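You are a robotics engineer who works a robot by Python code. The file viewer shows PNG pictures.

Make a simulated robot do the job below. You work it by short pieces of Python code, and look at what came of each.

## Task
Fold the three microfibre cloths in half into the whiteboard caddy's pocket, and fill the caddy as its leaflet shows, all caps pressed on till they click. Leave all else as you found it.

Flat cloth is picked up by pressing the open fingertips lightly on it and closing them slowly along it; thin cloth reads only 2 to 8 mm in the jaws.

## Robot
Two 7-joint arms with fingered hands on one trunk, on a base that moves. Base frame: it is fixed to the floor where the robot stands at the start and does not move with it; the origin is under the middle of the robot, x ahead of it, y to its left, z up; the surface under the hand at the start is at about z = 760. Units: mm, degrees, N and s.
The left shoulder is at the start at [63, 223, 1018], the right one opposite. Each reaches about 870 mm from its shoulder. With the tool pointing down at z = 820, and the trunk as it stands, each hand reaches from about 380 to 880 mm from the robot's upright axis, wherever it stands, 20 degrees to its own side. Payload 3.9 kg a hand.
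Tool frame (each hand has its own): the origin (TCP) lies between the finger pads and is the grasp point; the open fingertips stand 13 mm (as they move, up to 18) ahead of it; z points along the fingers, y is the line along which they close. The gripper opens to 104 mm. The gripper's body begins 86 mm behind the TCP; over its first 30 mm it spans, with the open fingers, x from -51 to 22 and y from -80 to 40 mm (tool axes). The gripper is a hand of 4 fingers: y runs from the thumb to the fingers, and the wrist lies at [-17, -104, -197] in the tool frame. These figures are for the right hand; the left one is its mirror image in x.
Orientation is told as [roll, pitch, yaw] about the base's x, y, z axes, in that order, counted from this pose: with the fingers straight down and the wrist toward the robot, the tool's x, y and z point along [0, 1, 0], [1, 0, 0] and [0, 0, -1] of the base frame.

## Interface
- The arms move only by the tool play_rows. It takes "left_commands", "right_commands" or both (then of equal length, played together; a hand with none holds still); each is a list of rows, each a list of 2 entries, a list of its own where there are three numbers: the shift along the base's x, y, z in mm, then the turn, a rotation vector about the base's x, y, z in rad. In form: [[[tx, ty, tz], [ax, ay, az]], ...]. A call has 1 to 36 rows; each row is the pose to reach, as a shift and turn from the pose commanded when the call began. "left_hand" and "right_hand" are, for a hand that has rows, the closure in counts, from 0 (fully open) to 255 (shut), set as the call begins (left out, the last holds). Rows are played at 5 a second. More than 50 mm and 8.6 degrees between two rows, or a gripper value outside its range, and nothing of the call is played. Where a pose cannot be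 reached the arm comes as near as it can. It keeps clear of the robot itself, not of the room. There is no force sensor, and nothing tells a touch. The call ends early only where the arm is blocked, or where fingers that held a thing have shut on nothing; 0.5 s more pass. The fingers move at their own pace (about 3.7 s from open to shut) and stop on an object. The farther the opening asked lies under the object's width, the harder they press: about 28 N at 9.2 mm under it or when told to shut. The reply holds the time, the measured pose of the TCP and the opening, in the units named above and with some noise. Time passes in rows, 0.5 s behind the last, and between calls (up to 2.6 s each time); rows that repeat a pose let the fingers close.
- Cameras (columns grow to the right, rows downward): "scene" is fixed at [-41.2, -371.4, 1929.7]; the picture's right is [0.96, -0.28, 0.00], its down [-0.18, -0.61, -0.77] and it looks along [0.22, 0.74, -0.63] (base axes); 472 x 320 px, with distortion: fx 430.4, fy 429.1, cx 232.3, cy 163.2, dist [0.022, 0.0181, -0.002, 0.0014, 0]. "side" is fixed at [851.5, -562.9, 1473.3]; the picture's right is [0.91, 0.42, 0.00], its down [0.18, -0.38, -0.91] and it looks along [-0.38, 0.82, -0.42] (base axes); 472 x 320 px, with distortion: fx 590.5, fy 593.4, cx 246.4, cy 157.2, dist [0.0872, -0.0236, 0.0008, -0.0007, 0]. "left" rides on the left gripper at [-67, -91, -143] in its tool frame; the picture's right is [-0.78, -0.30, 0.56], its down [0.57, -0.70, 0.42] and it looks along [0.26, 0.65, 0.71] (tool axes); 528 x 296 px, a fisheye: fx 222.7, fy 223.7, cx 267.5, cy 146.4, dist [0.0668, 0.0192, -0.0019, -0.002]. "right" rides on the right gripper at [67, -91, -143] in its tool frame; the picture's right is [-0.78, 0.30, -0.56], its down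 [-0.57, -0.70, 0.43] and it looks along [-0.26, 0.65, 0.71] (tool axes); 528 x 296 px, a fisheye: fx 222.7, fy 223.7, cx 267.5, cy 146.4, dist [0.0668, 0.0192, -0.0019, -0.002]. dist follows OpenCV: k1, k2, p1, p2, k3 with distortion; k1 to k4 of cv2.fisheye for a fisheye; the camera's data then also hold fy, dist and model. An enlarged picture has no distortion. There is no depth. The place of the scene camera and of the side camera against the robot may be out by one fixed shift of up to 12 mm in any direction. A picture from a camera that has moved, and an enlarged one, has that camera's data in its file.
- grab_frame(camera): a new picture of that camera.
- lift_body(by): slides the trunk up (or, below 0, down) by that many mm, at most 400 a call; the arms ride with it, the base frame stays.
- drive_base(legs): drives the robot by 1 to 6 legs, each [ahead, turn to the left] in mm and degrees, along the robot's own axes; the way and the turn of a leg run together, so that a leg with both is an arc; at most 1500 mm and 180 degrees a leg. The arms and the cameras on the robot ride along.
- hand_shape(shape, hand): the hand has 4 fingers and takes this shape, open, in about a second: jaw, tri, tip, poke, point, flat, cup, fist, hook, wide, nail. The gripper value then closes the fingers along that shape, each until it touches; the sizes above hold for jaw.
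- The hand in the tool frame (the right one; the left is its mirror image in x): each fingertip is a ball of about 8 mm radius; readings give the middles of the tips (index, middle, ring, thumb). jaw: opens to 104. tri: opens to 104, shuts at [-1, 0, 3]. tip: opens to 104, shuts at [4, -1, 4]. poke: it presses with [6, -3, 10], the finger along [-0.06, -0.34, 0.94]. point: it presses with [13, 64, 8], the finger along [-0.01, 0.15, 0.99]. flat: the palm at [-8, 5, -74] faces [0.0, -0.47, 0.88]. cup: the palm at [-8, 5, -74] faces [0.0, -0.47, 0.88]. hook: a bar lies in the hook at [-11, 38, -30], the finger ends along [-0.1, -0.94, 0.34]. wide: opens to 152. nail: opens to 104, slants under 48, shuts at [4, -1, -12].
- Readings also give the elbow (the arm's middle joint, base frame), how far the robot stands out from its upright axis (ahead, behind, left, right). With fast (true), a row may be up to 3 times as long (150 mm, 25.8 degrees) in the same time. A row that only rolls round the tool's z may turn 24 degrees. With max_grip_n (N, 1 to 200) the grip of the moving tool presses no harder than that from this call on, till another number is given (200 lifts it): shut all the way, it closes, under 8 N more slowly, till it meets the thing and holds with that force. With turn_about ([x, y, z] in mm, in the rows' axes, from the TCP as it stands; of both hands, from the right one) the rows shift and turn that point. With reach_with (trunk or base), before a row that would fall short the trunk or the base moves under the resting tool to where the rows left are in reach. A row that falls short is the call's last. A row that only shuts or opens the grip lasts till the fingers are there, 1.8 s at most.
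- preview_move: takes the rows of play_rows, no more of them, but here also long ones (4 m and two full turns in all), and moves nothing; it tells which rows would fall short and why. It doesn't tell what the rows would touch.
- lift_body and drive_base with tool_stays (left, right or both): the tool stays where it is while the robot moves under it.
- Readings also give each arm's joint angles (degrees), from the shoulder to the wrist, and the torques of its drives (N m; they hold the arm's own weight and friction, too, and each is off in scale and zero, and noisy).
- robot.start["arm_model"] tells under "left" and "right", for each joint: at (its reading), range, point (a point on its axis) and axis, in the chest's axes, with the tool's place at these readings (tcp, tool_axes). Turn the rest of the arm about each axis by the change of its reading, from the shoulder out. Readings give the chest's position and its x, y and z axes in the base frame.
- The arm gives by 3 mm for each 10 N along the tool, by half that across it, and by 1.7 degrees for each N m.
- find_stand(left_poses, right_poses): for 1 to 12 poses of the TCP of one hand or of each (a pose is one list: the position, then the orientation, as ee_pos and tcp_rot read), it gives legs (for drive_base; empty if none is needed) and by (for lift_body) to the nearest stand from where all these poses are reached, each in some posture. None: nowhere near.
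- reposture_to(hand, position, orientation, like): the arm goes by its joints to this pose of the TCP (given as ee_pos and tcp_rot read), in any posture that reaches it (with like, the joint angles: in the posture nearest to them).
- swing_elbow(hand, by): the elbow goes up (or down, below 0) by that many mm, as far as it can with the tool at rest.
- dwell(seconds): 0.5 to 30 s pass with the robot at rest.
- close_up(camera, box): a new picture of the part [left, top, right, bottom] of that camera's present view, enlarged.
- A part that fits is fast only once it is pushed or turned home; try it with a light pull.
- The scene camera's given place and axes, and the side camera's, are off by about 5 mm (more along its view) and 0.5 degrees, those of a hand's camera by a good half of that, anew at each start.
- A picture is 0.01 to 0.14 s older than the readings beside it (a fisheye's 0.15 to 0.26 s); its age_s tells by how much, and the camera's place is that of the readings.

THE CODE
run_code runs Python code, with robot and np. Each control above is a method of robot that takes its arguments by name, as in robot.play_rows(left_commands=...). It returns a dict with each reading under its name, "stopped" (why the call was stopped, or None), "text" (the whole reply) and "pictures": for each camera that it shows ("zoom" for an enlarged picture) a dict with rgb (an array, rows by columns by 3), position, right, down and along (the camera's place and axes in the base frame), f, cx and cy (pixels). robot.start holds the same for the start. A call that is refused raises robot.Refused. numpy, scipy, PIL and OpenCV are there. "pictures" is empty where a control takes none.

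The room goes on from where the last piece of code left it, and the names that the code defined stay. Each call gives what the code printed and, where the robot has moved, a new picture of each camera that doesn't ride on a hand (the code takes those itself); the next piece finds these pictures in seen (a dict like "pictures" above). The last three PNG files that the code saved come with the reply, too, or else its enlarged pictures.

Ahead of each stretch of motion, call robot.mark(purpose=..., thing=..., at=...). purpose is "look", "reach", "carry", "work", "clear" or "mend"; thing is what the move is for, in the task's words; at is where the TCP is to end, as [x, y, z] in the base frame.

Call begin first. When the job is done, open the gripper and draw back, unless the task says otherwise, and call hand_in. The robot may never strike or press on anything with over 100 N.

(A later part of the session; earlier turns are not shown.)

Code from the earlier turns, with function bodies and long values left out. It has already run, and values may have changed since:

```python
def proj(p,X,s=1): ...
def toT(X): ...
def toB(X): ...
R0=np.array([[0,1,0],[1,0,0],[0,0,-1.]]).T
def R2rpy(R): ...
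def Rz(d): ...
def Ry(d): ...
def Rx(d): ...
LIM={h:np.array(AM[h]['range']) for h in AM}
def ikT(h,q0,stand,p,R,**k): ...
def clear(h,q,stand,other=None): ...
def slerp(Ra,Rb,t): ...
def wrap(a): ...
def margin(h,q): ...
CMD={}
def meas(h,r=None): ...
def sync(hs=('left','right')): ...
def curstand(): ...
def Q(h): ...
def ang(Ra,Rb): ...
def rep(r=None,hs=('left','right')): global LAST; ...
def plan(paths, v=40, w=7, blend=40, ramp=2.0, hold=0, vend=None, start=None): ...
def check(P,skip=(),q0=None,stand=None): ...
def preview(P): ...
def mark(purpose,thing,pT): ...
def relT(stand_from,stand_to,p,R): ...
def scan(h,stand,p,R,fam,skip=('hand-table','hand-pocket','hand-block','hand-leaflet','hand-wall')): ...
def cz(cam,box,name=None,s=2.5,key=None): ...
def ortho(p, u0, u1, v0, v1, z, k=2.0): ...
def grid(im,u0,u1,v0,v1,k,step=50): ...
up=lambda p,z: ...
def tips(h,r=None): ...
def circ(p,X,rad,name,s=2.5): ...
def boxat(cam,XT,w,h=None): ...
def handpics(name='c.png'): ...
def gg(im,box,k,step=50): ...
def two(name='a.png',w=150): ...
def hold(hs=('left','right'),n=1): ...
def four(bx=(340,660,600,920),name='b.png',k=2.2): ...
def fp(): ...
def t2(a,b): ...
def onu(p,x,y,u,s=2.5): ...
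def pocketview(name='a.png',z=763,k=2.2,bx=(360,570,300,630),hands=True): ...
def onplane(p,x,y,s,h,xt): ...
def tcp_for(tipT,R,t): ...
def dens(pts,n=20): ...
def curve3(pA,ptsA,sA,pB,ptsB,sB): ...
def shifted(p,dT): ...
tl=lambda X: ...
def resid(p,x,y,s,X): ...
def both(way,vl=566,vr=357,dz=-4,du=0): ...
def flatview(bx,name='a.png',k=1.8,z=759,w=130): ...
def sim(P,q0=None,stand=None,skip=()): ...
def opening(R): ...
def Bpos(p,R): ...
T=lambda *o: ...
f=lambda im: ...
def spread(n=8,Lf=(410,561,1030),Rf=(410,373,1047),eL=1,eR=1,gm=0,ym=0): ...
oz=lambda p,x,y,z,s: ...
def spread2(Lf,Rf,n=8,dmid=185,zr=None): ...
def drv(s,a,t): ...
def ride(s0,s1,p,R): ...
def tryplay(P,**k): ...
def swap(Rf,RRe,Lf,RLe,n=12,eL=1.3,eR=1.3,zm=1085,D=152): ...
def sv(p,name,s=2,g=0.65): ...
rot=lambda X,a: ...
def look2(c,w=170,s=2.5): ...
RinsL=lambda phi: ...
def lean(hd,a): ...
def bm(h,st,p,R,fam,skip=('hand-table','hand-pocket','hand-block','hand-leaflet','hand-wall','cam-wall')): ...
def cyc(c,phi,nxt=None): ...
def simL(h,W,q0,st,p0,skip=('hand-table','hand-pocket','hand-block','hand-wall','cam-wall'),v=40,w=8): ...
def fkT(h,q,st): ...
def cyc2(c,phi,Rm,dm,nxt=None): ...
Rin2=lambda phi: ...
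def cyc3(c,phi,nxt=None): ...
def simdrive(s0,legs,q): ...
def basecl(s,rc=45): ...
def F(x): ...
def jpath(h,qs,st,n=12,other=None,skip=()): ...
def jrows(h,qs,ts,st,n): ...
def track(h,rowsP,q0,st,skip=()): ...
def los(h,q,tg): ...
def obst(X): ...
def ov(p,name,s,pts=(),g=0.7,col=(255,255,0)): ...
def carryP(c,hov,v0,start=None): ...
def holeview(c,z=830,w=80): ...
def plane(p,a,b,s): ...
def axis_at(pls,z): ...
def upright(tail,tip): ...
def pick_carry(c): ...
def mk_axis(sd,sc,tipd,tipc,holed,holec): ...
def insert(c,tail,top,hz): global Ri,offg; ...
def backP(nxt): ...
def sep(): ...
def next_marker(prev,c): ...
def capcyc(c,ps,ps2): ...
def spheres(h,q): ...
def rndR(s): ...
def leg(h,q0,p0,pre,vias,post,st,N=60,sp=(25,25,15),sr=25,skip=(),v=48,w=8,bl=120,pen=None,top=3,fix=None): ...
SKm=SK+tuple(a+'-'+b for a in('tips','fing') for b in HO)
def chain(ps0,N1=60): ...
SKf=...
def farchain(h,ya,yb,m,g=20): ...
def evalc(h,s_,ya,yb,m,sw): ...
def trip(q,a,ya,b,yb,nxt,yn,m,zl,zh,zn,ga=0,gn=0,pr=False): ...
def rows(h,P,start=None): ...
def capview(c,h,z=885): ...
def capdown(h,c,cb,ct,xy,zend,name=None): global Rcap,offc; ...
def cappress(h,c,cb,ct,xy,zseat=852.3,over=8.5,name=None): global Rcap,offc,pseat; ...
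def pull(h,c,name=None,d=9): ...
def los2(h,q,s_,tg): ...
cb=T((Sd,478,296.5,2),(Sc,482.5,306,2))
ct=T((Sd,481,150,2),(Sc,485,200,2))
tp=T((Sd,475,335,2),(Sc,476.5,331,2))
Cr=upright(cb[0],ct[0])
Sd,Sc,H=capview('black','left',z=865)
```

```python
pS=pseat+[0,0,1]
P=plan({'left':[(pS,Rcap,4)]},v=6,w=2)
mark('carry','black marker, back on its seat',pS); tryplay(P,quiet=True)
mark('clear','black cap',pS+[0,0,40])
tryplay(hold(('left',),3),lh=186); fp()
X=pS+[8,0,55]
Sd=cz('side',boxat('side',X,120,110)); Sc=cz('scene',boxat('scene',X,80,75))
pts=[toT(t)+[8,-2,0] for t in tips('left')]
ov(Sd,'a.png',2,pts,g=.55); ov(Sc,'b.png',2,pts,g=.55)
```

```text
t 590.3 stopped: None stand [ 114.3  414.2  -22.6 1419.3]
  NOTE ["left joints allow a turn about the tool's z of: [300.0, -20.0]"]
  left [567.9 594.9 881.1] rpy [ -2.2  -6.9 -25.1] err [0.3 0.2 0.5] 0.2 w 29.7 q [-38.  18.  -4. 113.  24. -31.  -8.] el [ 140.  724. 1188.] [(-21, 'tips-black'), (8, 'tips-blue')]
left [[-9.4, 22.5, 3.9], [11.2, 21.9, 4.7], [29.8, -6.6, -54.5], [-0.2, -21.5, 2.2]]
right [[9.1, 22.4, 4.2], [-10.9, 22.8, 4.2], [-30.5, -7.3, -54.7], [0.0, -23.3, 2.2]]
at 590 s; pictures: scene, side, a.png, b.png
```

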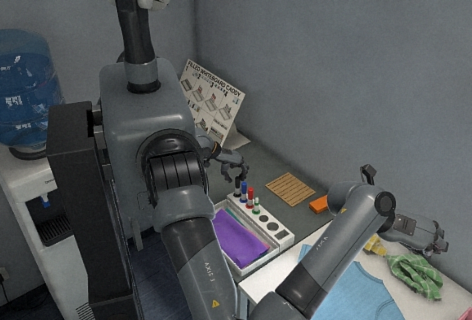

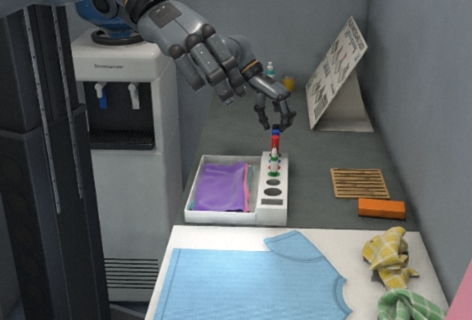

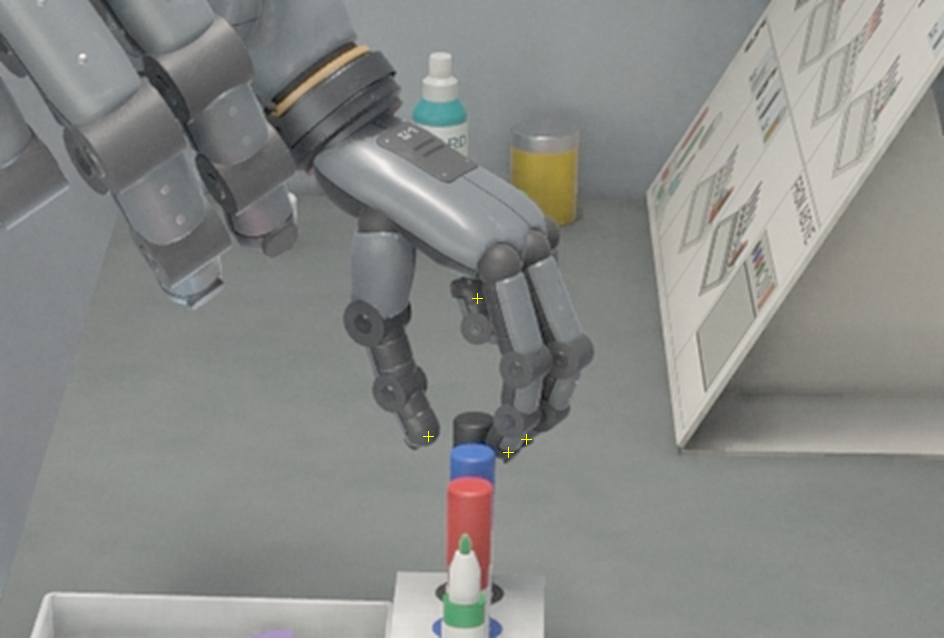

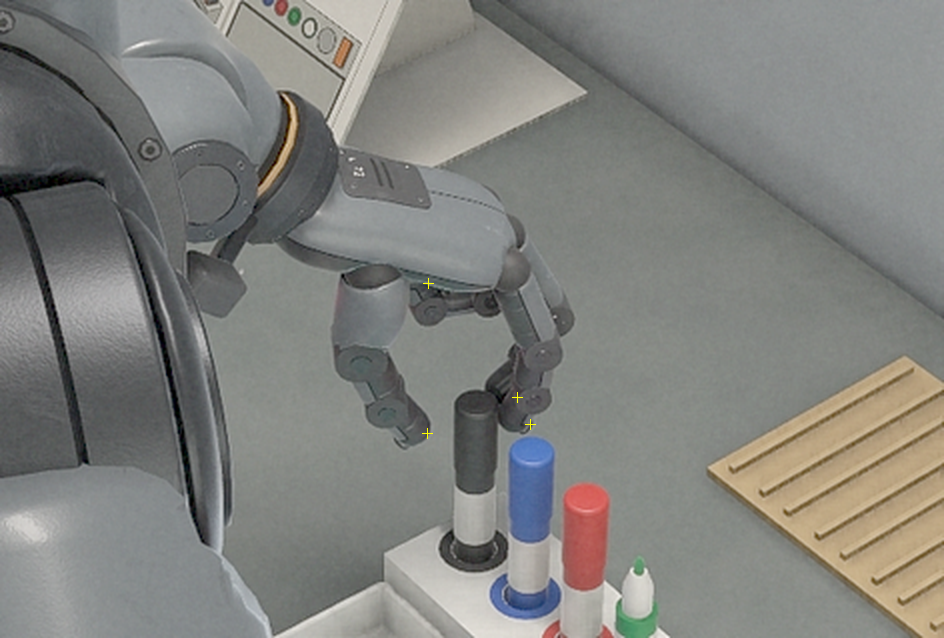

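```python
p_,R_=meas('left'); off_=np.array([4,0,0.])
for nm,a,b in [('ringDIP',(477,328),(429,309)),('thumbIP',(388,394),(385,413)),('thumbMP',(363,323),(359,362)),('idxDIP',(509,424),(536,400)),('idxPIP',(518,368),(543,354)),('idxMCP',(502,264),(512,269)),('midMCP',(533,247),(510,235))]:
    X,e=T((Sd,*a,2),(Sc,*b,2)); print(nm,(R_.T@(X-off_-p_)).round(0),e)
```

```text
ringDIP [ 30.  -4. -40.] [0.1, 0.1]
thumbIP [ -4. -34. -17.] [0.0, 0.0]
thumbMP [ -7. -42. -51.] [0.0, 0.0]
idxDIP [-13.  30. -10.] [0.6, 0.6]
idxPIP [-13.  36. -36.] [0.2, 0.2]
idxMCP [ -7.  29. -81.] [0.5, 0.5]
midMCP [ 14.  34. -83.] [1.0, 1.0]
at 590 s; pictures: none, as the robot has not moved
```

```python
def handpts(w=30,h='left'):
    e=(w-30)/2
    ch=[[(-9,22.5+e,4,8.5),(-10,30+e*.85,-12,12),(-10,36+e*.55,-38,13),(-10,29,-82,13)],
        [(11,22+e,4.5,8.5),(12,31+e*.85,-13,12),(13,39+e*.55,-40,13),(14,34,-84,13)],
        [(30,-7,-54,8.5),(31,-4,-40,12),(35,24,-42,13),(38,30,-84,13)],
        [(0,-22-e,2,8.5),(0,-34-e*.8,-17,13),(0,-42-e*.5,-51,16),(0,-35,-95,18)]]
    for x in(-10,14,36): ch.append([(x,28,-90,16),(x,-10,-105,18),(x*.6+6,-45,-130,22)])
    ch.append([(-67,-91,-143,22),(-30,-80,-150,15)])
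    L=[]
    for c in ch:
        c=np.array(c,float)
        for a,b in zip(c[:-1],c[1:]): L+=[a+t*(b-a) for t in np.linspace(0,1,5)]
    L=np.array(L)
    if h=='right': L[:,0]*=-1
    return L
def dcyl(X,c,r,zt):
    a=np.linalg.norm(X[:,:2]-np.array(c),axis=1)-r; b=X[:,2]-zt
    return np.where((a>0)&(b>0),np.hypot(a,b),np.maximum(a,b))
def hclear(p,R,obs,w=30,h='left'):
    L=handpts(w,h); X=p+L[:,:3]@R.T
    return {k:round(float(min((dcyl(X,*c)-L[:,3]).min() for c in cs)),1) for k,cs in obs.items()}
bot=lambda c,dz=0:[(c,18,842+dz),(c,13,861+dz),(c,8,877+dz)]
OB={'bottle':bot((554,1203.2)),'jar':[((619.4,1251.1),22,818)]}
st=curstand(); res=[]
g=np.array([599.2,1193.2,782.])
for ya in(40,50,60,70,80,90):
  for ga in(0,8,14,20):
    for al in(-10,0,10):
        R=Rz(ya)@Rx(ga)@Ry(al)@R0; p=g-R@np.array([0,0,3.])
        c=hclear(p,R,OB,w=28); c2=[min(hclear(p+[0,0,z],R,OB,w=28).values()) for z in(20,40,70)]
        res.append((min(min(c.values()),min(c2)),ya,ga,al,c,(R@[0,0,1]).round(2)))
for r in sorted(res,key=lambda a:(a[2],-a[0])):
    if r[0]>4: print(r)
```

```text
at 590 s; pictures: none, as the robot has not moved
```

```python
res=[]
for ya in(30,40,50,60,70,80,90,100):
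  for ga in(-30,-25,-20,-14,-8,0,10,20):
    for al in(-20,-10,0,10):
        R=Rz(ya)@Rx(ga)@Ry(al)@R0; p=g-R@np.array([0,0,3.])
        c=hclear(p,R,OB,w=28); c2=[min(hclear(p+[0,0,z],R,OB,w=28).values()) for z in(20,40,70)]
        res.append((min(min(c.values()),min(c2)),ya,ga,al,c,(R@[0,0,1]).round(2)))
for r in sorted(res,key=lambda a:-a[0])[:40]: print(r)
```

```text
(3.9, 30, 20, 0, {'bottle': 4.5, 'jar': 3.9}, array([-0.2,  0.3, -0.9]))
(1.2, 30, 20, 10, {'bottle': 8.8, 'jar': 1.2}, array([-0.3,  0.2, -0.9]))
(0.5, 30, 10, 0, {'bottle': 1.2, 'jar': 0.5}, array([-0.1,  0.1, -1. ]))
(0.1, 40, 20, 0, {'bottle': 2.9, 'jar': 0.1}, array([-0.2,  0.3, -0.9]))
(-0.1, 80, 20, -20, {'bottle': -0.1, 'jar': 5.1}, array([-0.3,  0.4, -0.9]))
(-0.3, 70, 20, -20, {'bottle': -0.3, 'jar': 4.5}, array([-0.2,  0.4, -0.9]))
(-0.8, 60, 20, -10, {'bottle': -0.6, 'jar': -0.8}, array([-0.2,  0.3, -0.9]))
(-1.1, 80, 20, -10, {'bottle': 0.2, 'jar': -1.1}, array([-0.3,  0.2, -0.9]))
(-1.3, 90, 20, -20, {'bottle': -1.3, 'jar': 1.7}, array([-0.3,  0.3, -0.9]))
(-1.8, 60, 20, -20, {'bottle': -1.8, 'jar': 4.4}, array([-0.1,  0.5, -0.9]))
(-1.8, 70, 20, -10, {'bottle': 0.4, 'jar': -1.8}, array([-0.3,  0.3, -0.9]))
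(-1.9, 100, 20, -20, {'bottle': -1.9, 'jar': -0.9}, array([-0.4,  0.3, -0.9]))
(-2.0, 30, 20, -10, {'bottle': -2.0, 'jar': 6.9}, array([-0. ,  0.4, -0.9]))
(-2.0, 50, 20, -10, {'bottle': -2.0, 'jar': 1.2}, array([-0.1,  0.3, -0.9]))
(-2.5, 40, 20, -10, {'bottle': -2.5, 'jar': 3.5}, array([-0.1,  0.4, -0.9]))
(-3.4, 30, 10, 10, {'bottle': 5.0, 'jar': -3.4}, array([-0.2,  0.1, -1. ]))
(-3.7, 40, 20, 10, {'bottle': 8.8, 'jar': -3.7}, array([-0.3,  0.1, -0.9]))
(-3.9, 50, 20, 0, {'bottle': 1.8, 'jar': -3.9}, array([-0.3,  0.2, -0.9]))
(-4.1, 90, 20, -10, {'bottle': -1.5, 'jar': -4.1}, array([-0.3,  0.2, -0.9]))
(-4.6, 40, 10, 0, {'bottle': -2.2, 'jar': -4.6}, array([-0.1,  0.1, -1. ]))
(-4.6, 50, 20, -20, {'bottle': -4.6, 'jar': 5.4}, array([-0. ,  0.5, -0.9]))
(-5.7, 30, 0, 0, {'bottle': -1.9, 'jar': -5.7}, array([ 0.,  0., -1.]))
(-6.0, 30, 10, -10, {'bottle': -6.0, 'jar': 3.4}, array([ 0.1,  0.2, -1. ]))
(-6.9, 40, 20, -20, {'bottle': -6.9, 'jar': 7.4}, array([ 0.1,  0.5, -0.9]))
(-7.5, 60, 20, 0, {'bottle': 1.3, 'jar': -7.5}, array([-0.3,  0.2, -0.9]))
(-7.7, 100, 20, -10, {'bottle': -4.5, 'jar': -7.7}, array([-0.4,  0.1, -0.9]))
(-8.0, 30, 20, -20, {'bottle': -8.0, 'jar': 10.2}, array([ 0.1,  0.5, -0.9]))
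(-8.1, 80, 10, 0, {'bottle': -7.9, 'jar': -8.1}, array([-0.2,  0. , -1. ]))
(-8.1, 80, 20, 0, {'bottle': 0.8, 'jar': -8.1}, array([-0.3,  0.1, -0.9]))
(-8.3, 50, 10, 0, {'bottle': -5.0, 'jar': -8.3}, array([-0.1,  0.1, -1. ]))
(-8.3, 70, 10, -10, {'bottle': -8.3, 'jar': -1.4}, array([-0.1,  0.2, -1. ]))
(-8.5, 40, 10, -10, {'bottle': -8.5, 'jar': 0.3}, array([ 0. ,  0.2, -1. ]))
(-8.7, 70, 10, 0, {'bottle': -7.1, 'jar': -8.7}, array([-0.2,  0.1, -1. ]))
(-8.9, 30, 0, 10, {'bottle': -2.6, 'jar': -8.9}, array([-0.1, -0.1, -1. ]))
(-8.9, 40, 10, 10, {'bottle': 4.5, 'jar': -8.9}, array([-0.2,  0. , -1. ]))
(-8.9, 70, 20, 0, {'bottle': 1.5, 'jar': -8.9}, array([-0.3,  0.1, -0.9]))
(-8.9, 80, 10, -10, {'bottle': -8.9, 'jar': -0.8}, array([-0.1,  0.2, -1. ]))
(-9.0, 60, 10, -10, {'bottle': -9.0, 'jar': -2.5}, array([-0.1,  0.2, -1. ]))
(-9.1, 30, 0, -10, {'bottle': -9.1, 'jar': -1.7}, array([ 0.1,  0.1, -1. ]))
(-9.3, 70, 10, -20, {'bottle': -9.3, 'jar': 5.0}, array([-0. ,  0.4, -0.9]))
at 590 s; pictures: none, as the robot has not moved
```

```python
res=[]; g=np.array([599.2,1193.2,783.])
for ya in range(10,121,5):
  for ga in range(0,41,5):
    for al in range(-40,16,5):
        R=Rz(ya)@Rx(ga)@Ry(al)@R0; p=g-R@np.array([0,0,3.])
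        c=hclear(p,R,OB,w=26); tl=np.degrees(np.arccos(-R[2,2]))
        res.append((min(c.values()),round(tl),ya,ga,al,c))
for lim in(15,20,25,30,35,40,45):
    print(lim)
    for r in sorted([r for r in res if r[1]<=lim],key=lambda a:-a[0])[:4]: print('  ',r)
```

```text
15
   (2.6, 15, 25, 15, 0, {'bottle': 2.6, 'jar': 4.9})
   (2.6, 15, 30, 15, 0, {'bottle': 2.6, 'jar': 2.8})
   (0.9, 10, 25, 10, 0, {'bottle': 0.9, 'jar': 2.8})
   (0.8, 10, 30, 10, 0, {'bottle': 1.2, 'jar': 0.8})
20
   (4.3, 20, 25, 20, 0, {'bottle': 4.3, 'jar': 6.4})
   (4.3, 20, 30, 20, 0, {'bottle': 4.5, 'jar': 4.3})
   (2.8, 16, 25, 15, 5, {'bottle': 3.6, 'jar': 2.8})
   (2.6, 15, 25, 15, 0, {'bottle': 2.6, 'jar': 4.9})
25
   (6.6, 25, 25, 25, 5, {'bottle': 6.7, 'jar': 6.6})
   (5.8, 25, 30, 25, 0, {'bottle': 6.9, 'jar': 5.8})
   (5.5, 25, 25, 25, 0, {'bottle': 5.5, 'jar': 8.0})
   (5.2, 21, 25, 20, 5, {'bottle': 5.5, 'jar': 5.2})
30
   (7.4, 30, 25, 30, 5, {'bottle': 7.4, 'jar': 8.0})
   (7.4, 30, 30, 30, 0, {'bottle': 8.3, 'jar': 7.4})
   (7.0, 30, 35, 30, -5, {'bottle': 7.0, 'jar': 7.1})
   (6.8, 30, 30, 30, -5, {'bottle': 6.8, 'jar': 9.1})
35
   (8.6, 35, 35, 35, -5, {'bottle': 9.0, 'jar': 8.6})
   (8.3, 35, 30, 35, 0, {'bottle': 8.3, 'jar': 8.8})
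   (7.7, 35, 25, 35, 5, {'bottle': 7.7, 'jar': 9.1})
   (7.4, 33, 20, 30, 15, {'bottle': 7.8, 'jar': 7.4})
40
   (9.0, 40, 35, 40, -5, {'bottle': 9.0, 'jar': 9.7})
   (8.7, 36, 40, 35, -10, {'bottle': 9.0, 'jar': 8.7})
   (8.6, 35, 35, 35, -5, {'bottle': 9.0, 'jar': 8.6})
   (8.6, 40, 55, 35, -20, {'bottle': 9.8, 'jar': 8.6})
45
   (11.4, 45, 65, 35, -30, {'bottle': 12.2, 'jar': 11.4})
   (11.3, 45, 85, 30, -35, {'bottle': 11.8, 'jar': 11.3})
   (11.2, 45, 80, 30, -35, {'bottle': 11.2, 'jar': 12.0})
   (10.8, 44, 50, 40, -20, {'bottle': 10.8, 'jar': 10.9})
at 590 s; pictures: none, as the robot has not moved
```

```python
st=curstand(); q0=Q('left'); p0=(pS+[0,0,40],Rcap); q0,_=ikT('left',q0,st,*p0)
told=np.array([-6.5,-6.5,0])
def tst(ya,ga,al,zt,m=(620,850,990),pr=True):
    R=Rz(ya)@Rx(ga)@Ry(al)@R0; p=g-R@np.array([0,0,3.])+told
    W=[(np.array(m,float)+[0,0,0],slerp(Rcap,R,.45)),(p+[0,0,st[3]-zt+30],R)]
    o=simL('left',W,q0,st,p0,skip=SKf,v=50,w=9)
    q,e=ikT('left',o[4][-1],st[:3]+(zt,),p,R); c2=[x for x in clear('left',q,st[:3]+(zt,)) if x[1] not in SKf][:2]
    if pr: print((ya,ga,al,zt),hclear(p-told,R,OB,w=26),o[:4],'end',round(e,1),round(margin('left',q)),q.round(0),c2)
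    return q
for ya,ga,al in[(28,25,3),(35,30,-5),(40,35,-10),(55,35,-20),(65,35,-30),(60,20,-15),(75,25,-25)]:
    for zt in(1050,1100,1160): tst(ya,ga,al,zt)
print(LIM['left'].T)
```

```text
Traceback (most recent call last):
  File "code411", line 6, in tst
    o=simL('left',W,q0,st,p0,skip=SKf,v=50,w=9)
  File "code314", line 11, in simL
    c=[x for x in clear(h,q,st) if x[1] not in skip][0]
                  ~~~~~^^^^^^^^
  File "code17", line 41, in clear
    for k,d in obst(X@Rc.T+c).items():
               ~~~~^^^^^^^^^^
  File "code332", line 2, in obst
    o={'disp':dbox(X,[-112,955,0],[205,1290,990]),'jug':dcyl(X,(48,1108),140,990,1480),'table':dbox(X,[347,-700,725],[900,1293,757]),
                                                        ~~~~^^^^^^^^^^^^^^^^^^^^^^^^^^
TypeError: dcyl() takes 4 positional arguments but 5 were given
at 590 s; pictures: none, as the robot has not moved
```

```python
import linecache
dcz=dcyl
def dcyl(X,c,r,z0,z1):
    d=np.stack([np.hypot(X[:,0]-c[0],X[:,1]-c[1])-r,np.maximum(z0-X[:,2],X[:,2]-z1)],1); return np.linalg.norm(np.maximum(d,0),axis=1)+np.minimum(d.max(1),0)
def hclear(p,R,obs,w=30,h='left'):
    L=handpts(w,h); X=p+L[:,:3]@R.T
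    return {k:round(float(min((dcz(X,*c)-L[:,3]).min() for c in cs)),1) for k,cs in obs.items()}
for ya,ga,al in[(28,25,3),(35,30,-5),(40,35,-10),(55,35,-20),(65,35,-30),(60,20,-15),(75,25,-25)]:
    for zt in(1050,1100,1160): tst(ya,ga,al,zt)
print(LIM['left'].T)
```

```text
(28, 25, 3, 1050) {'bottle': 7.6, 'jar': 5.8} (np.float64(0.1), 23, (41, 'tips-black'), 9) end 0.0 33 [-33.  60.  45.  72.  38. -60.   3.] [(40, 'elbow-disp'), (58, 'fing-leaflet')]
(28, 25, 3, 1100) {'bottle': 7.6, 'jar': 5.8} (np.float64(0.1), 23, (43, 'tips-black'), 10) end 0.0 37 [-29.  57.  41.  68.  35. -55.   3.] [(51, 'elbow-disp'), (58, 'fing-leaflet')]
(28, 25, 3, 1160) {'bottle': 7.6, 'jar': 5.8} (np.float64(0.1), 23, (42, 'tips-black'), 11) end 0.0 42 [-24.  54.  35.  61.  31. -48.   3.] [(58, 'fing-leaflet'), (72, 'elbow-disp')]
(35, 30, -5, 1050) {'bottle': 7.0, 'jar': 7.1} (np.float64(0.0), 23, (41, 'tips-black'), 8) end 0.0 35 [-31.  52.  46.  78.  21. -58.  10.] [(48, 'elbow-disp'), (63, 'fing-leaflet')]
(35, 30, -5, 1100) {'bottle': 7.0, 'jar': 7.1} (np.float64(0.1), 23, (43, 'tips-black'), 9) end 0.0 39 [-27.  49.  42.  73.  17. -52.  11.] [(61, 'elbow-disp'), (63, 'fing-leaflet')]
(35, 30, -5, 1160) {'bottle': 7.0, 'jar': 7.1} (np.float64(0.1), 23, (41, 'tips-black'), 10) end 0.0 44 [-22.  46.  39.  65.  11. -45.  13.] [(63, 'fing-leaflet'), (81, 'elbow-disp')]
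(40, 35, -10, 1050) {'bottle': 9.0, 'jar': 8.7} (np.float64(0.0), 23, (41, 'tips-black'), 8) end 0.0 39 [-27.  48.  45.  79.   8. -57.  14.] [(61, 'elbow-disp'), (63, 'fing-leaflet')]
(40, 35, -10, 1100) {'bottle': 9.0, 'jar': 8.7} (np.float64(0.0), 23, (42, 'tips-black'), 9) end 0.0 42 [-24.  45.  43.  74.   3. -51.  16.] [(63, 'fing-leaflet'), (76, 'elbow-disp')]
(40, 35, -10, 1160) {'bottle': 9.0, 'jar': 8.7} (np.float64(0.0), 23, (41, 'tips-black'), 10) end 0.0 47 [-19.  41.  40.  65.  -4. -44.  19.] [(63, 'fing-leaflet'), (98, 'elbow-disp')]
(55, 35, -20, 1050) {'bottle': 9.8, 'jar': 8.6} (np.float64(0.0), 23, (41, 'tips-black'), 8) end 0.0 47 [-19.  42.  47.  77. -12. -58.  24.] [(69, 'fing-leaflet'), (94, 'elbow-disp')]
(55, 35, -20, 1100) {'bottle': 9.8, 'jar': 8.6} (np.float64(0.0), 23, (42, 'tips-black'), 10) end 0.0 50 [-16.  39.  45.  71. -18. -52.  28.] [(69, 'fing-leaflet'), (110, 'elbow-disp')]
(55, 35, -20, 1160) {'bottle': 9.8, 'jar': 8.6} (np.float64(0.0), 23, (41, 'tips-black'), 11) end 0.0 54 [-12.  36.  45.  61. -26. -43.  34.] [(69, 'fing-leaflet'), (131, 'elbow-disp')]
(65, 35, -30, 1050) {'bottle': 12.2, 'jar': 11.4} (np.float64(0.0), 23, (41, 'tips-black'), 9) end 0.0 53 [-13.  36.  50.  75. -29. -54.  31.] [(12, 'fore-table'), (71, 'cam-leaflet')]
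(65, 35, -30, 1100) {'bottle': 12.2, 'jar': 11.4} (np.float64(0.0), 23, (42, 'tips-black'), 10) end 0.0 55 [-11.  33.  50.  68. -37. -47.  37.] [(71, 'cam-leaflet'), (120, 'elbow-pocket')]
(65, 35, -30, 1160) {'bottle': 12.2, 'jar': 11.4} (np.float64(0.1), 23, (41, 'tips-black'), 12) end 0.0 54 [ -7.  31.  51.  57. -49. -40.  48.] [(71, 'cam-leaflet'), (136, 'elbow-pocket')]
(60, 20, -15, 1050) {'bottle': -1.1, 'jar': 2.9} (np.float64(0.0), 23, (41, 'tips-black'), 9) end 0.0 47 [-19.  45.  50.  76.   1. -63.  30.] [(80, 'fing-leaflet'), (89, 'elbow-disp')]
(60, 20, -15, 1100) {'bottle': -1.1, 'jar': 2.9} (np.float64(0.1), 23, (43, 'tips-black'), 10) end 0.0 50 [-16.  42.  48.  71.  -4. -57.  32.] [(80, 'fing-leaflet'), (103, 'elbow-disp')]
(60, 20, -15, 1160) {'bottle': -1.1, 'jar': 2.9} (np.float64(0.1), 23, (41, 'tips-black'), 11) end 0.0 54 [-12.  39.  47.  62. -10. -49.  35.] [(80, 'fing-leaflet'), (123, 'elbow-disp')]
(75, 25, -25, 1050) {'bottle': 4.8, 'jar': 7.6} (np.float64(0.0), 23, (41, 'tips-black'), 10) end 0.0 51 [ -8.  41.  50.  70. -26. -64.  40.] [(55, 'cam-leaflet'), (116, 'up-pocket')]
(75, 25, -25, 1100) {'bottle': 4.8, 'jar': 7.6} (np.float64(0.1), 23, (42, 'tips-black'), 12) end 0.0 57 [ -7.  38.  49.  64. -31. -58.  45.] [(55, 'cam-leaflet'), (124, 'elbow-pocket')]
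(75, 25, -25, 1160) {'bottle': 4.8, 'jar': 7.6} (np.float64(0.0), 23, (41, 'tips-black'), 13) end 0.0 51 [ -4.  36.  49.  53. -39. -51.  53.] [(55, 'cam-leaflet'), (147, 'elbow-pocket')]
[[ -66.  -23. -147.    2. -164. -115. -172.]
 [ 170.  147.  147.  144.  164.  115.  172.]]
at 590 s; pictures: none, as the robot has not moved
```

```python
Rg=Rz(32)@Rx(27)@R0; g=np.array([599.2,1193.2,781.5]); pg=g-Rg@np.array([0,0,3.])
for w in(24,26,28): print(w,hclear(pg,Rg,OB,w=w),[hclear(pg-Rg[:,2]*d,Rg,OB,w=w) for d in(15,30,50,75)])
hg=pg-Rg[:,2]*70+told; print(hg)
dz=240
o1=leg('left',Q('left'),CMD['left'],[(pS+[0,0,32],Rcap,12)],[((600,850,1020),slerp(Rcap,Rg,.45))],[(hg+[0,0,dz],Rg)],st,N=12,skip=SKf,top=3,sr=6,w=8.3)
q1=o1[0][2][4][-1]; stl=st[:3]+(st[3]-dz,); q2,e=ikT('left',q1,stl,pg+told,Rg); print(q2.round(0),margin('left',q2),clear('left',q2,stl)[:5])
for yb in(-10,-25,-40):
    Rb_=Rz(yb)@Rx(27)@R0; hv=np.array([570.3,478.3,893.+26])
    q3,e=ikT('left',q2,stl,pg+told+[6,-10,25],Rg)
    o2=leg('left',q3,(pg+told+[6,-10,25+dz],Rg),[],[((620,800,990),slerp(Rg,Rb_,.55))],[(hv+[0,8,22],Rb_),(hv,Rb_,10)],st,N=1,skip=SKf,top=1,sr=6,w=8.3)
    q4,e=ikT('left',o2[0][2][4][-1],st,hv-[0,0,45],Rb_); print('  ',q4.round(0),clear('left',q4,st)[:6])
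```

```text
24 {'bottle': 7.9, 'jar': 6.0} [{'bottle': 13.1, 'jar': 12.0}, {'bottle': 22.1, 'jar': 18.9}, {'bottle': 30.8, 'jar': 29.6}, {'bottle': 42.4, 'jar': 49.0}]
26 {'bottle': 7.9, 'jar': 5.6} [{'bottle': 13.1, 'jar': 11.7}, {'bottle': 21.8, 'jar': 18.5}, {'bottle': 30.6, 'jar': 29.1}, {'bottle': 42.2, 'jar': 48.6}]
28 {'bottle': 7.9, 'jar': 5.2} [{'bottle': 13.1, 'jar': 11.4}, {'bottle': 21.5, 'jar': 18.1}, {'bottle': 30.4, 'jar': 28.7}, {'bottle': 42.0, 'jar': 48.3}]
[ 610.3 1158.6  846.5]
51 17 (np.float64(0.1), 23, (-12, 'tips-black'), 8) [-29.  54.  35.  73.  25. -54.  16.] [([617.0, 823.0, 991.0], [-1.0, -2.0, -7.0])]
51 17 (np.float64(0.0), 23, (-12, 'tips-black'), 9) [-24.  50.  40.  72.  21. -57.  10.] [([642.0, 846.0, 1014.0], [9.0, -9.0, 3.0])]
51 17 (np.float64(0.1), 23, (-12, 'tips-black'), 8) [-29.  54.  36.  73.  25. -54.  15.] [([592.0, 835.0, 985.0], [0.0, 9.0, -3.0])]
[-24.  53.  30.  59.  25. -43.  14.] 41.74077997565233 [(14, 'tips-table'), (60, 'fing-leaflet'), (75, 'elbow-disp'), (83, 'fing-lwall'), (148, 'elbow-jug')]
33 19 (np.float64(0.1), 26, (16, 'tips-green'), 9) [-19.  12. -33. 103. -45. -71.  44.] [([620.0, 800.0, 990.0], [27.0, 0.0, 9.0])]
   [-18.  12. -33.  94. -46. -66.  50.] [(-24, 'tips-green'), (13, 'tips-red'), (50, 'tips-blue'), (59, 'tips-block'), (70, 'elbow-chest'), (77, 'tips-pocket')]
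35 19 (np.float64(0.1), 24, (16, 'tips-green'), 9) [-24.  14. -31. 107. -42. -59.  31.] [([620.0, 800.0, 990.0], [27.0, 0.0, 1.0])]
   [-23.  14. -31.  98. -45. -53.  37.] [(-23, 'tips-green'), (13, 'tips-red'), (50, 'tips-blue'), (59, 'tips-block'), (76, 'elbow-chest'), (77, 'tips-pocket')]
37 19 (np.float64(0.1), 22, (16, 'tips-green'), 10) [-28.  18. -29. 111. -34. -47.  16.] [([620.0, 800.0, 990.0], [27.0, 0.0, -8.0])]
   [-26.  16. -28. 101. -38. -41.  21.] [(-23, 'tips-green'), (12, 'tips-red'), (50, 'tips-blue'), (59, 'tips-block'), (76, 'tips-pocket'), (81, 'elbow-chest')]
at 590 s; pictures: none, as the robot has not moved
```

```python
P=plan({'left':[(pS+[0,0,32],Rcap,12),(np.array([610,835,1000.]),slerp(Rcap,Rg,.45)),(hg+[0,0,dz],Rg)]},v=48,w=8.3,blend=[12,120]); check(P,skip=SKm)
mark('reach','green cap',pg+told); tryplay(P,quiet=True)
r=robot.lift_body(by=-dz); LAST=r; sync(); rep(r)
X=[590,1195,820]
Sd=cz('side',boxat('side',X,70,70)); Lk=cz('left',boxat('left',[593,1187,795],150,150))
ov(Sd,'a.png',2,[toT(t) for t in tips('left')],g=.55); ov(Lk,'b.png',2,[toT(t) for t in tips('left')],g=.5)
```

```text
sim left rows 17 err 0.1 margin 23 q [-25.  50.  39.  72.  21. -56.  11.] el [ 275.  839. 1263.] [(94, 'elbow-chest', 0), (110, 'fing-lwall', 16), (128, 'elbow-jug', 12), (150, 'fing-leaflet', 8)]
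t 597.5 stopped: None stand [ 114.4  414.3  -22.6 1178.4]
  left [ 610.6 1158.7  847. ] rpy [27.1 -0.1 32.3] err [0. 0. 0.] 0.0 w 29.7 q [-24.  50.  40.  72.  21. -57.  11.] el [ 276.  839. 1021.] [(72, 'elbow-disp'), (73, 'fing-leaflet')]
  right [ 505.2 -102.2  982.4] rpy [ 27.7 -13.  -69.8] err [0. 0. 0.] 0.0 w 31.3 q [   1.   60.    7.  125. -153.   74. -100.] el [  27.  -64. 1037.] [(212, 'tips-table'), (239, 'wrist-chest')]
at 598 s; pictures: scene, side, a.png, b.png
```

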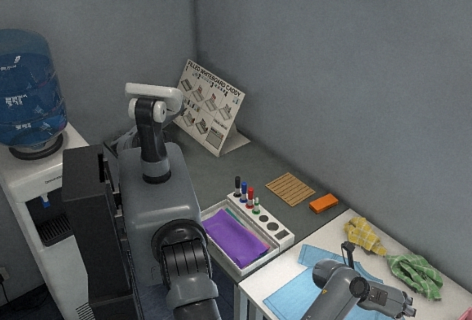

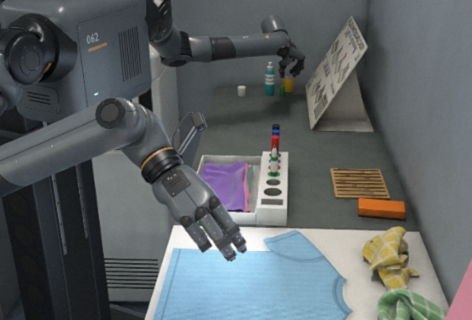

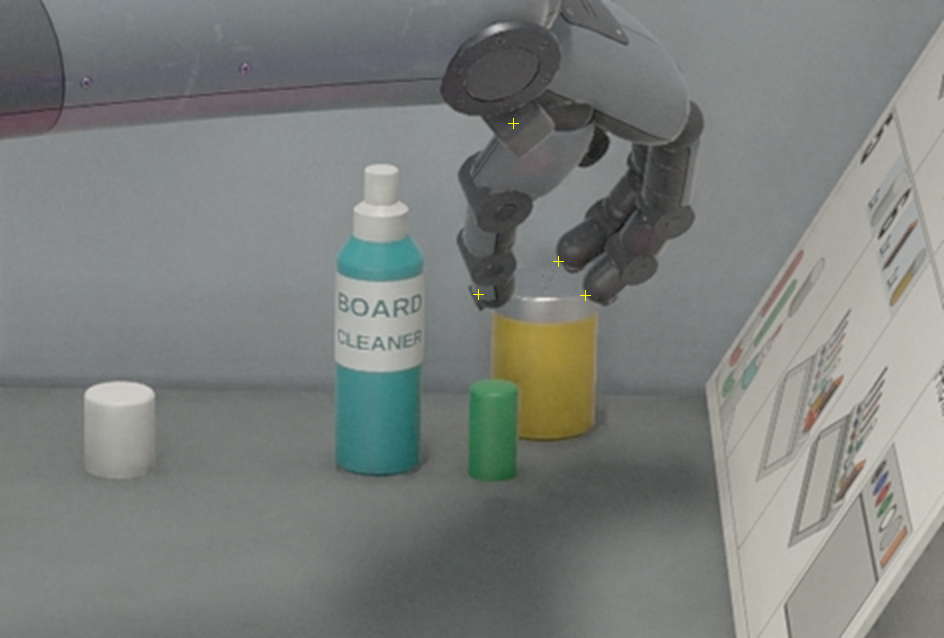

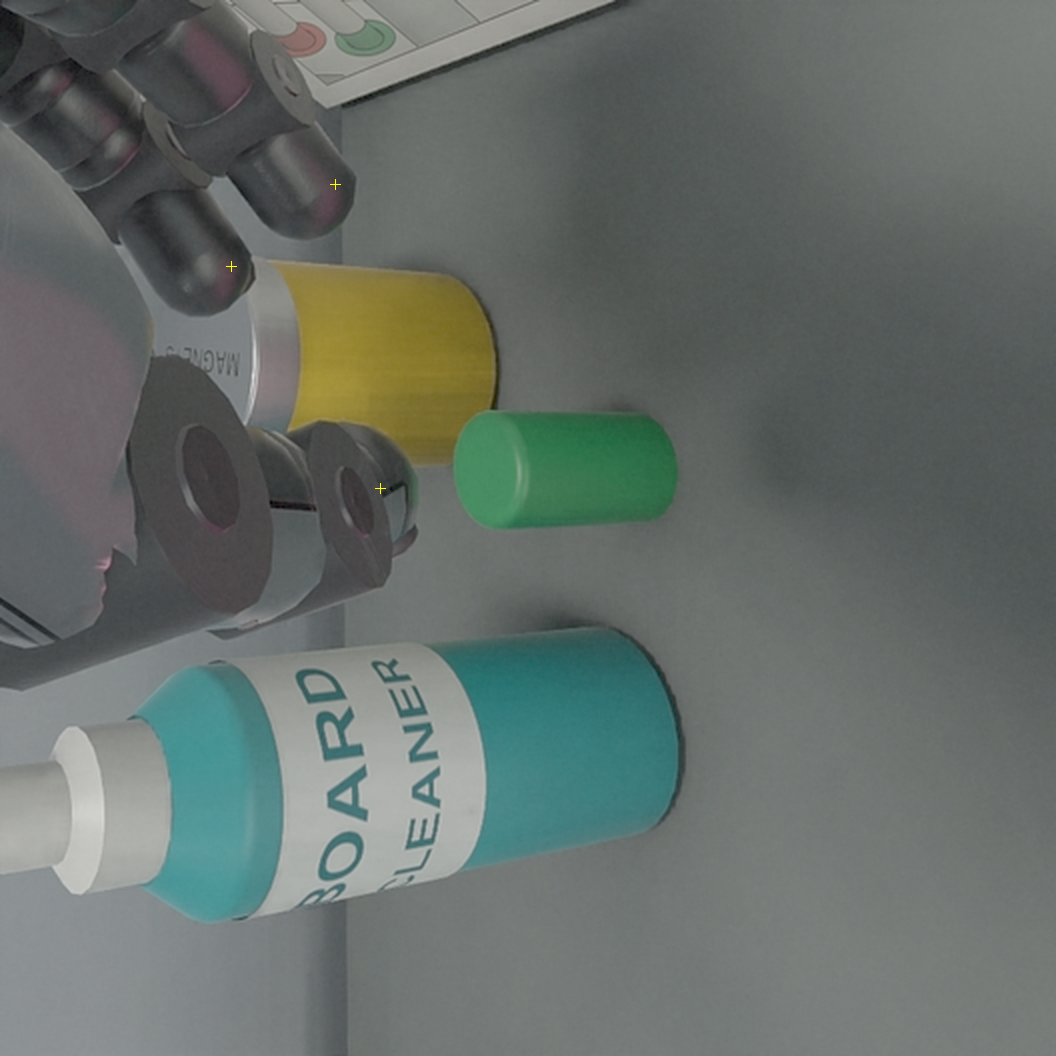

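```python
print('green',oz(Lk,490,470,793,2),oz(Lk,641,466,757,2))
# correct the hand camera with the visible fingertip balls
p_,R_=meas('left'); tp_=np.array(LAST['left_fingertips'])
for nm,i,px in(('idx',0,(305,186)),('mid',1,(197,260))):
    X=toT(tips('left')[i]); a=proj(Lk,toB(X),2)[0]; b=proj(Lk,toB(X-R_[:,2]*3),2)[0]; print(nm,a,b,px)
print(toT(Lk['position']), Lk['f'])
print('bottle',oz(Lk,622,728,757,2),'jar',oz(Lk,440,370,757,2))
print('side',oz(Sd,494,386,793,2),oz(Sd,493,472,757,2),oz(Sd,378,459,757,2),oz(Sd,544,422,757,2))
for dx in(0,12,24): print(dx,oz(Lk,490+dx,470,793,2),oz(Lk,641+dx,466,757,2))
```

```text
green [ 591.9 1190.   793. ] [ 591.5 1190.6  757. ]
idx [335.8 184.7] [324.4 177. ] (305, 186)
mid [231.2 266.4] [219.  259.7] (197, 260)
[ 599.8 1005.6  943.6] 669.8
bottle [ 545.8 1200.1  757. ] jar [ 611.2 1250.   757. ]
side [ 599.3 1194.   793. ] [ 599.7 1195.3  757. ] [ 554.1 1209.   757. ] [ 620.6 1256.6  757. ]
0 [ 591.9 1190.   793. ] [ 591.5 1190.6  757. ]
12 [ 591.9 1186.9  793. ] [ 591.6 1187.6  757. ]
24 [ 592.  1183.8  793. ] [ 591.6 1184.7  757. ]
at 598 s; pictures: none, as the robot has not moved
```

```python
gt=np.array([592.4,1186.3,781.5]); pg=gt-Rg@np.array([0.8,0.5,1.5]); print(pg)
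P=plan({'left':[(pg-Rg[:,2]*30,Rg,14),(pg,Rg,9)]},v=16,w=3,blend=6); check(P,skip=SKf)
mark('reach','green cap',pg); tryplay(P)
Sd=cz('side',boxat('side',[595,1195,805],55,55)); Lk=cz('left',boxat('left',gt,130,130))
ov(Sd,'a.png',2,g=.55); ov(Lk,'b.png',2,g=.5)
```

```text
[ 592.7 1184.9  782.5]
  sim left rows 8 err 0.1 margin 42 q [-21.  49.  36.  59.  21. -45.   9.] el [ 290.  830. 1011.] [(60, 'fing-leaflet', 6), (73, 'elbow-disp', 0), (146, 'elbow-jug', 0), (232, 'fing-wall', 0)]
t 599.6 stopped: None stand [ 114.2  414.4  -22.6 1178.6]
  NOTE ["left joints allow a turn about the tool's z of: [40.0, -70.0]"]
  left [ 591.9 1184.8  781.8] rpy [27.1  0.1 32.2] err [-0.8 -0.  -0.7] 0.2 w 29.7 q [-20.  49.  36.  59.  20. -45.   9.] el [ 290.  830. 1010.] [(12, 'tips-table'), (61, 'fing-leaflet')]
at 600 s; pictures: scene, side, a.png, b.png
```

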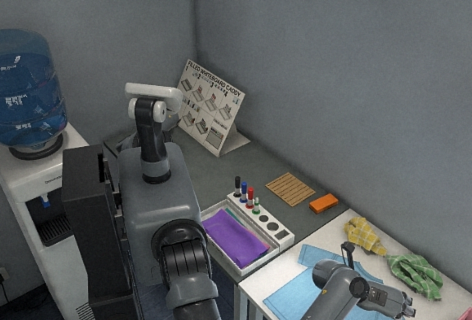

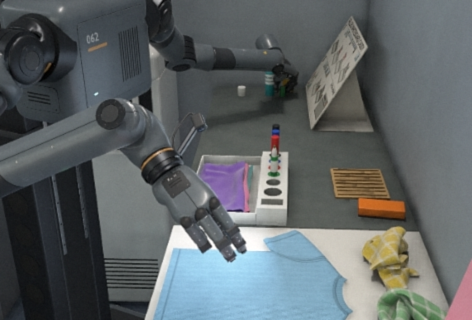

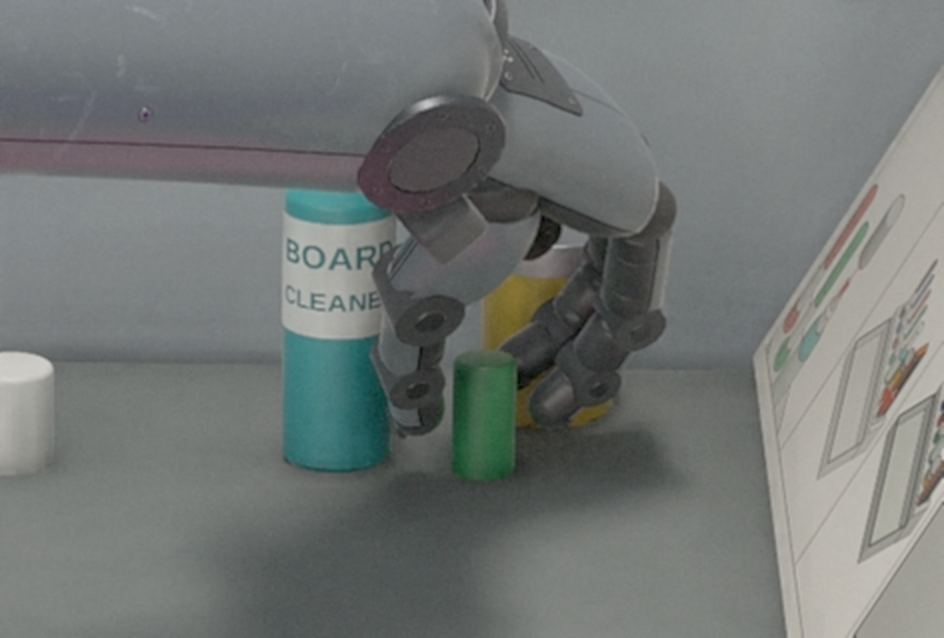

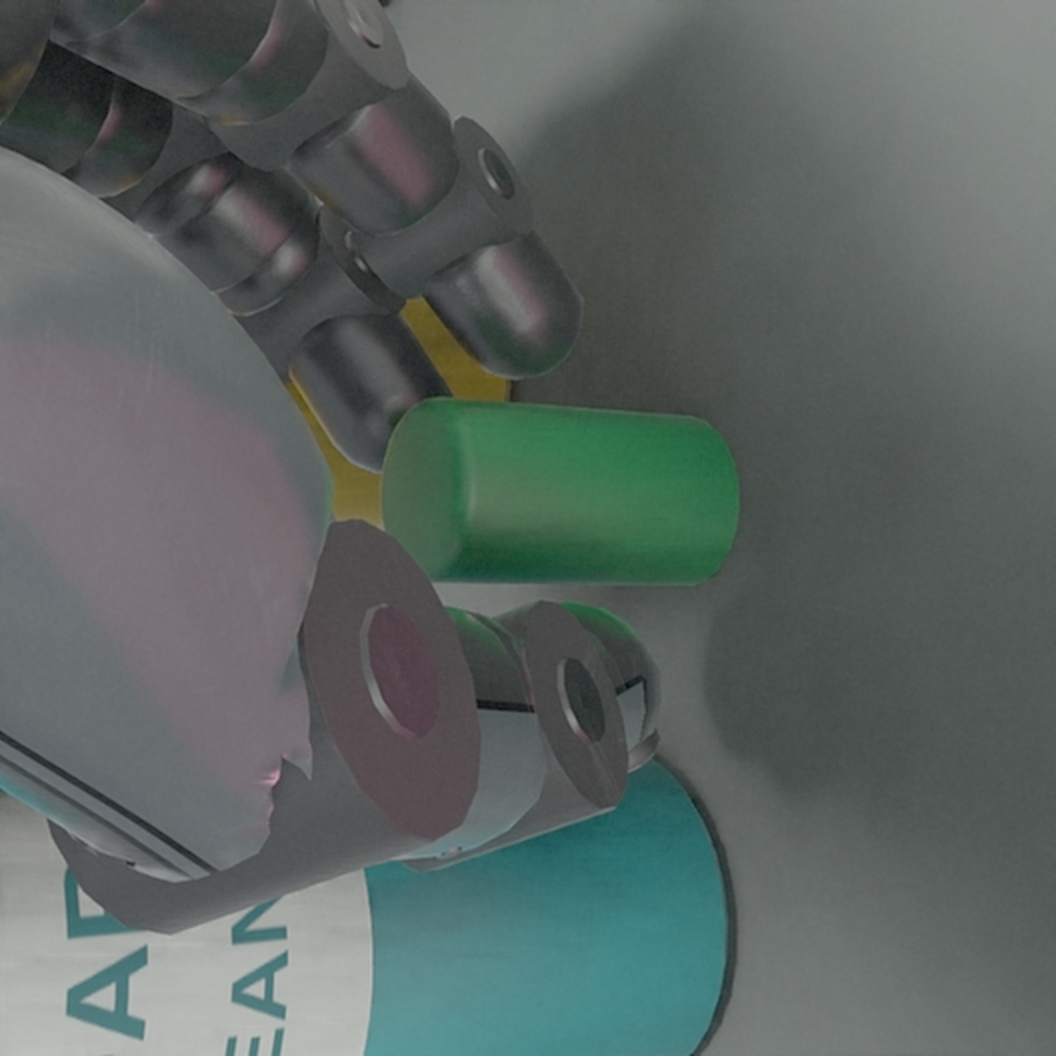

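```python
print(oz(Lk,428,489,793,2),oz(Lk,695,500,757,2))
tryplay(hold(('left',),3),lh=255,max_grip_n=200); fp()
Sd=cz('side',boxat('side',[595,1195,805],55,55)); Lk=cz('left',boxat('left',gt,130,130))
ov(Sd,'a.png',2,g=.55); ov(Lk,'b.png',2,g=.5)
```

```text
[ 593.1 1187.8  793. ] [ 592.6 1188.5  757. ]
t 601.4 stopped: None stand [ 114.3  414.2  -22.6 1178.6]
  NOTE ["left joints allow a turn about the tool's z of: [40.0, -70.0]"]
  left [ 592.2 1184.7  782.1] rpy [27.1  0.1 32.2] err [-0.5 -0.1 -0.4] 0.2 w 11.9 q [-20.  49.  36.  59.  20. -45.   9.] el [ 290.  830. 1010.] [(12, 'tips-table'), (60, 'fing-leaflet')]
left [[-7.7, 12.5, 4.5], [11.1, 10.8, 3.1], [30.8, -7.4, -60.3], [1.3, -14.1, 2.4]]
right [[9.1, 22.4, 4.2], [-10.9, 22.8, 4.2], [-30.5, -7.3, -54.7], [0.0, -23.3, 2.2]]
at 601 s; pictures: scene, side, a.png, b.png
```

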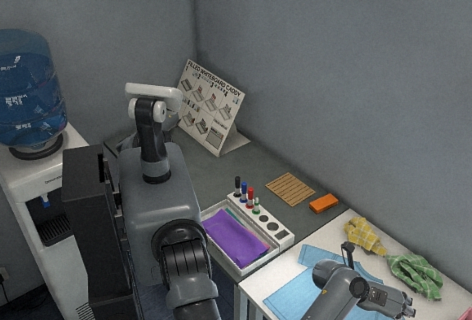

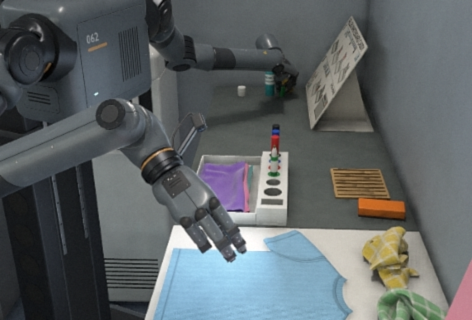

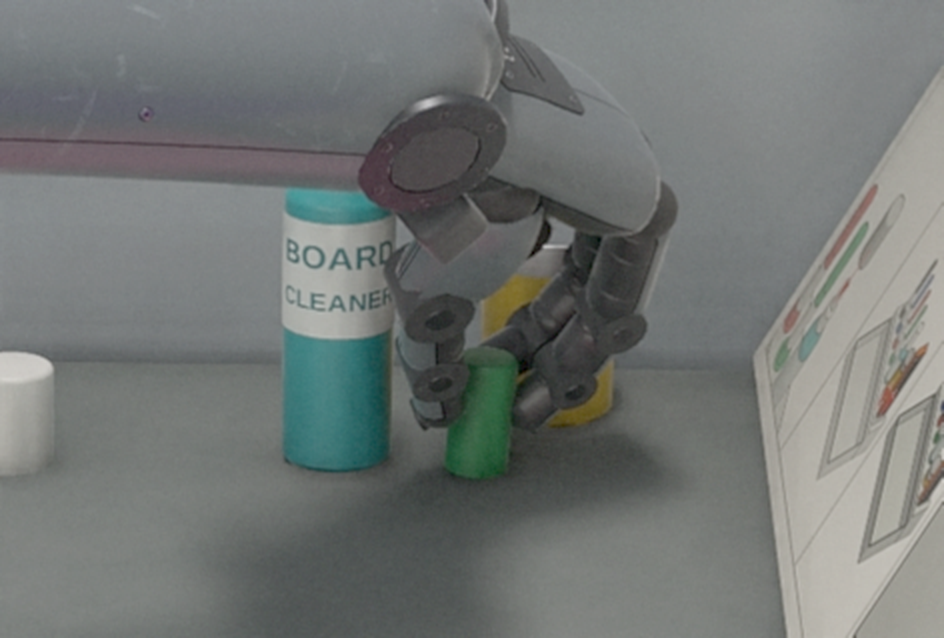

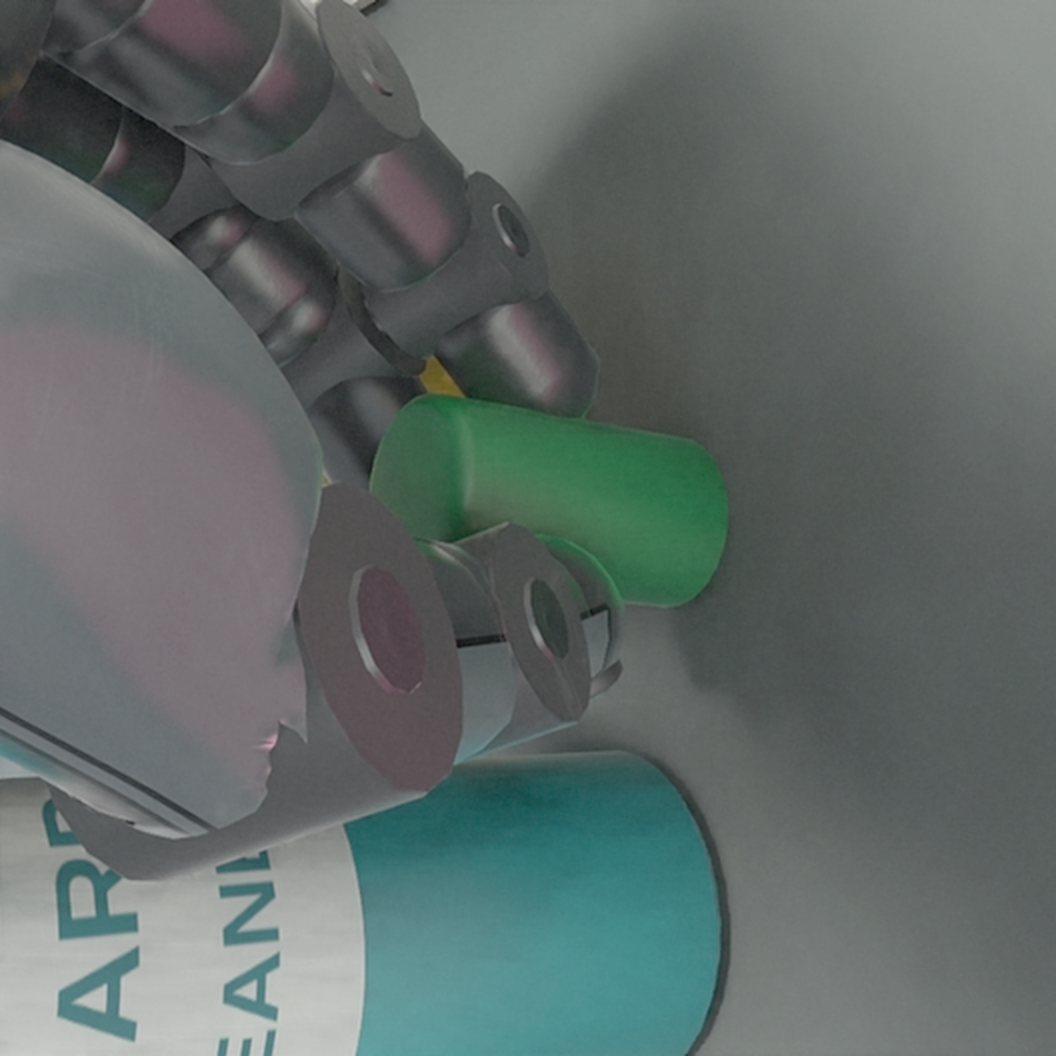

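```python
pt=CMD['left'][0]-told
cl=[hclear(pt+[0,0,z],Rg,OB,w=12) for z in(0,10,20,30,45,60,80)]; print(cl)
a=oz(Lk,420,487,793.7,2); b=oz(Lk,682,522,757.7,2); print(a,b)
pm,Rm=meas('left'); bt=Rm.T@(b-[0,2,0]-pm); tt_=Rm.T@(a-[0,2,0]-pm); print(bt,tt_)
Rb0=Rz(-20)@Rx(27)@R0; Rb_=upright(Rb0@bt,Rb0@tt_)@Rb0; print(R2rpy(Rb_))
hv=np.array([574.3-5,481.3+0,893.])-Rb_@bt; print(hv)
if min(min(c.values()) for c in cl)>4:
    mark('carry','green cap',hv)
    r=robot.lift_body(by=240); LAST=r; sync(); rep(r); fp()
    Lk=cz('left',boxat('left',gt+[0,0,240],130,130)); ov(Lk,'b.png',1.5,g=.5)
    Sd=cz('side',boxat('side',[595,1195,805],55,55)); ov(Sd,'a.png',1.5,g=.55)
```

```text
[{'bottle': 7.3, 'jar': 9.4}, {'bottle': 7.3, 'jar': 9.4}, {'bottle': 9.8, 'jar': 9.5}, {'bottle': 10.6, 'jar': 11.7}, {'bottle': 10.6, 'jar': 17.2}, {'bottle': 11.1, 'jar': 26.2}, {'bottle': 16.2, 'jar': 42.7}]
[ 593.4 1188.2  793.7] [ 590.2 1190.1  757.7]
[-7.6  0.1 23.5] [  5.8   1.8 -10. ]
[ 21.8  -2.6 -19.9]
[567.6 480.1 917.6]
t 605.0 stopped: None stand [ 114.6  414.4  -22.6 1418.8]
  left [ 591.9 1184.5 1021.3] rpy [27.   0.1 32.2] err [0. 0. 0.] 0.0 w 11.3 q [-21.  49.  36.  59.  20. -45.   9.] el [ 290.  830. 1251.] [(84, 'fing-lwall'), (161, 'elbow-jug')]
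  right [ 504.6 -102.6 1220.1] rpy [ 27.6 -13.  -69.8] err [0. 0. 0.] 0.0 w 31.3 q [   0.   60.    7.  125. -154.   73. -100.] el [  26.  -63. 1277.] [(239, 'wrist-chest'), (322, 'up-oup')]
left [[-7.2, 13.9, 4.6], [10.3, 10.6, 2.9], [30.5, -4.5, -65.2], [-1.3, -15.2, 2.1]]
right [[9.1, 22.4, 4.2], [-10.9, 22.8, 4.2], [-30.5, -7.3, -54.7], [0.0, -23.3, 2.2]]
at 605 s; pictures: scene, side, b.png, a.png
```

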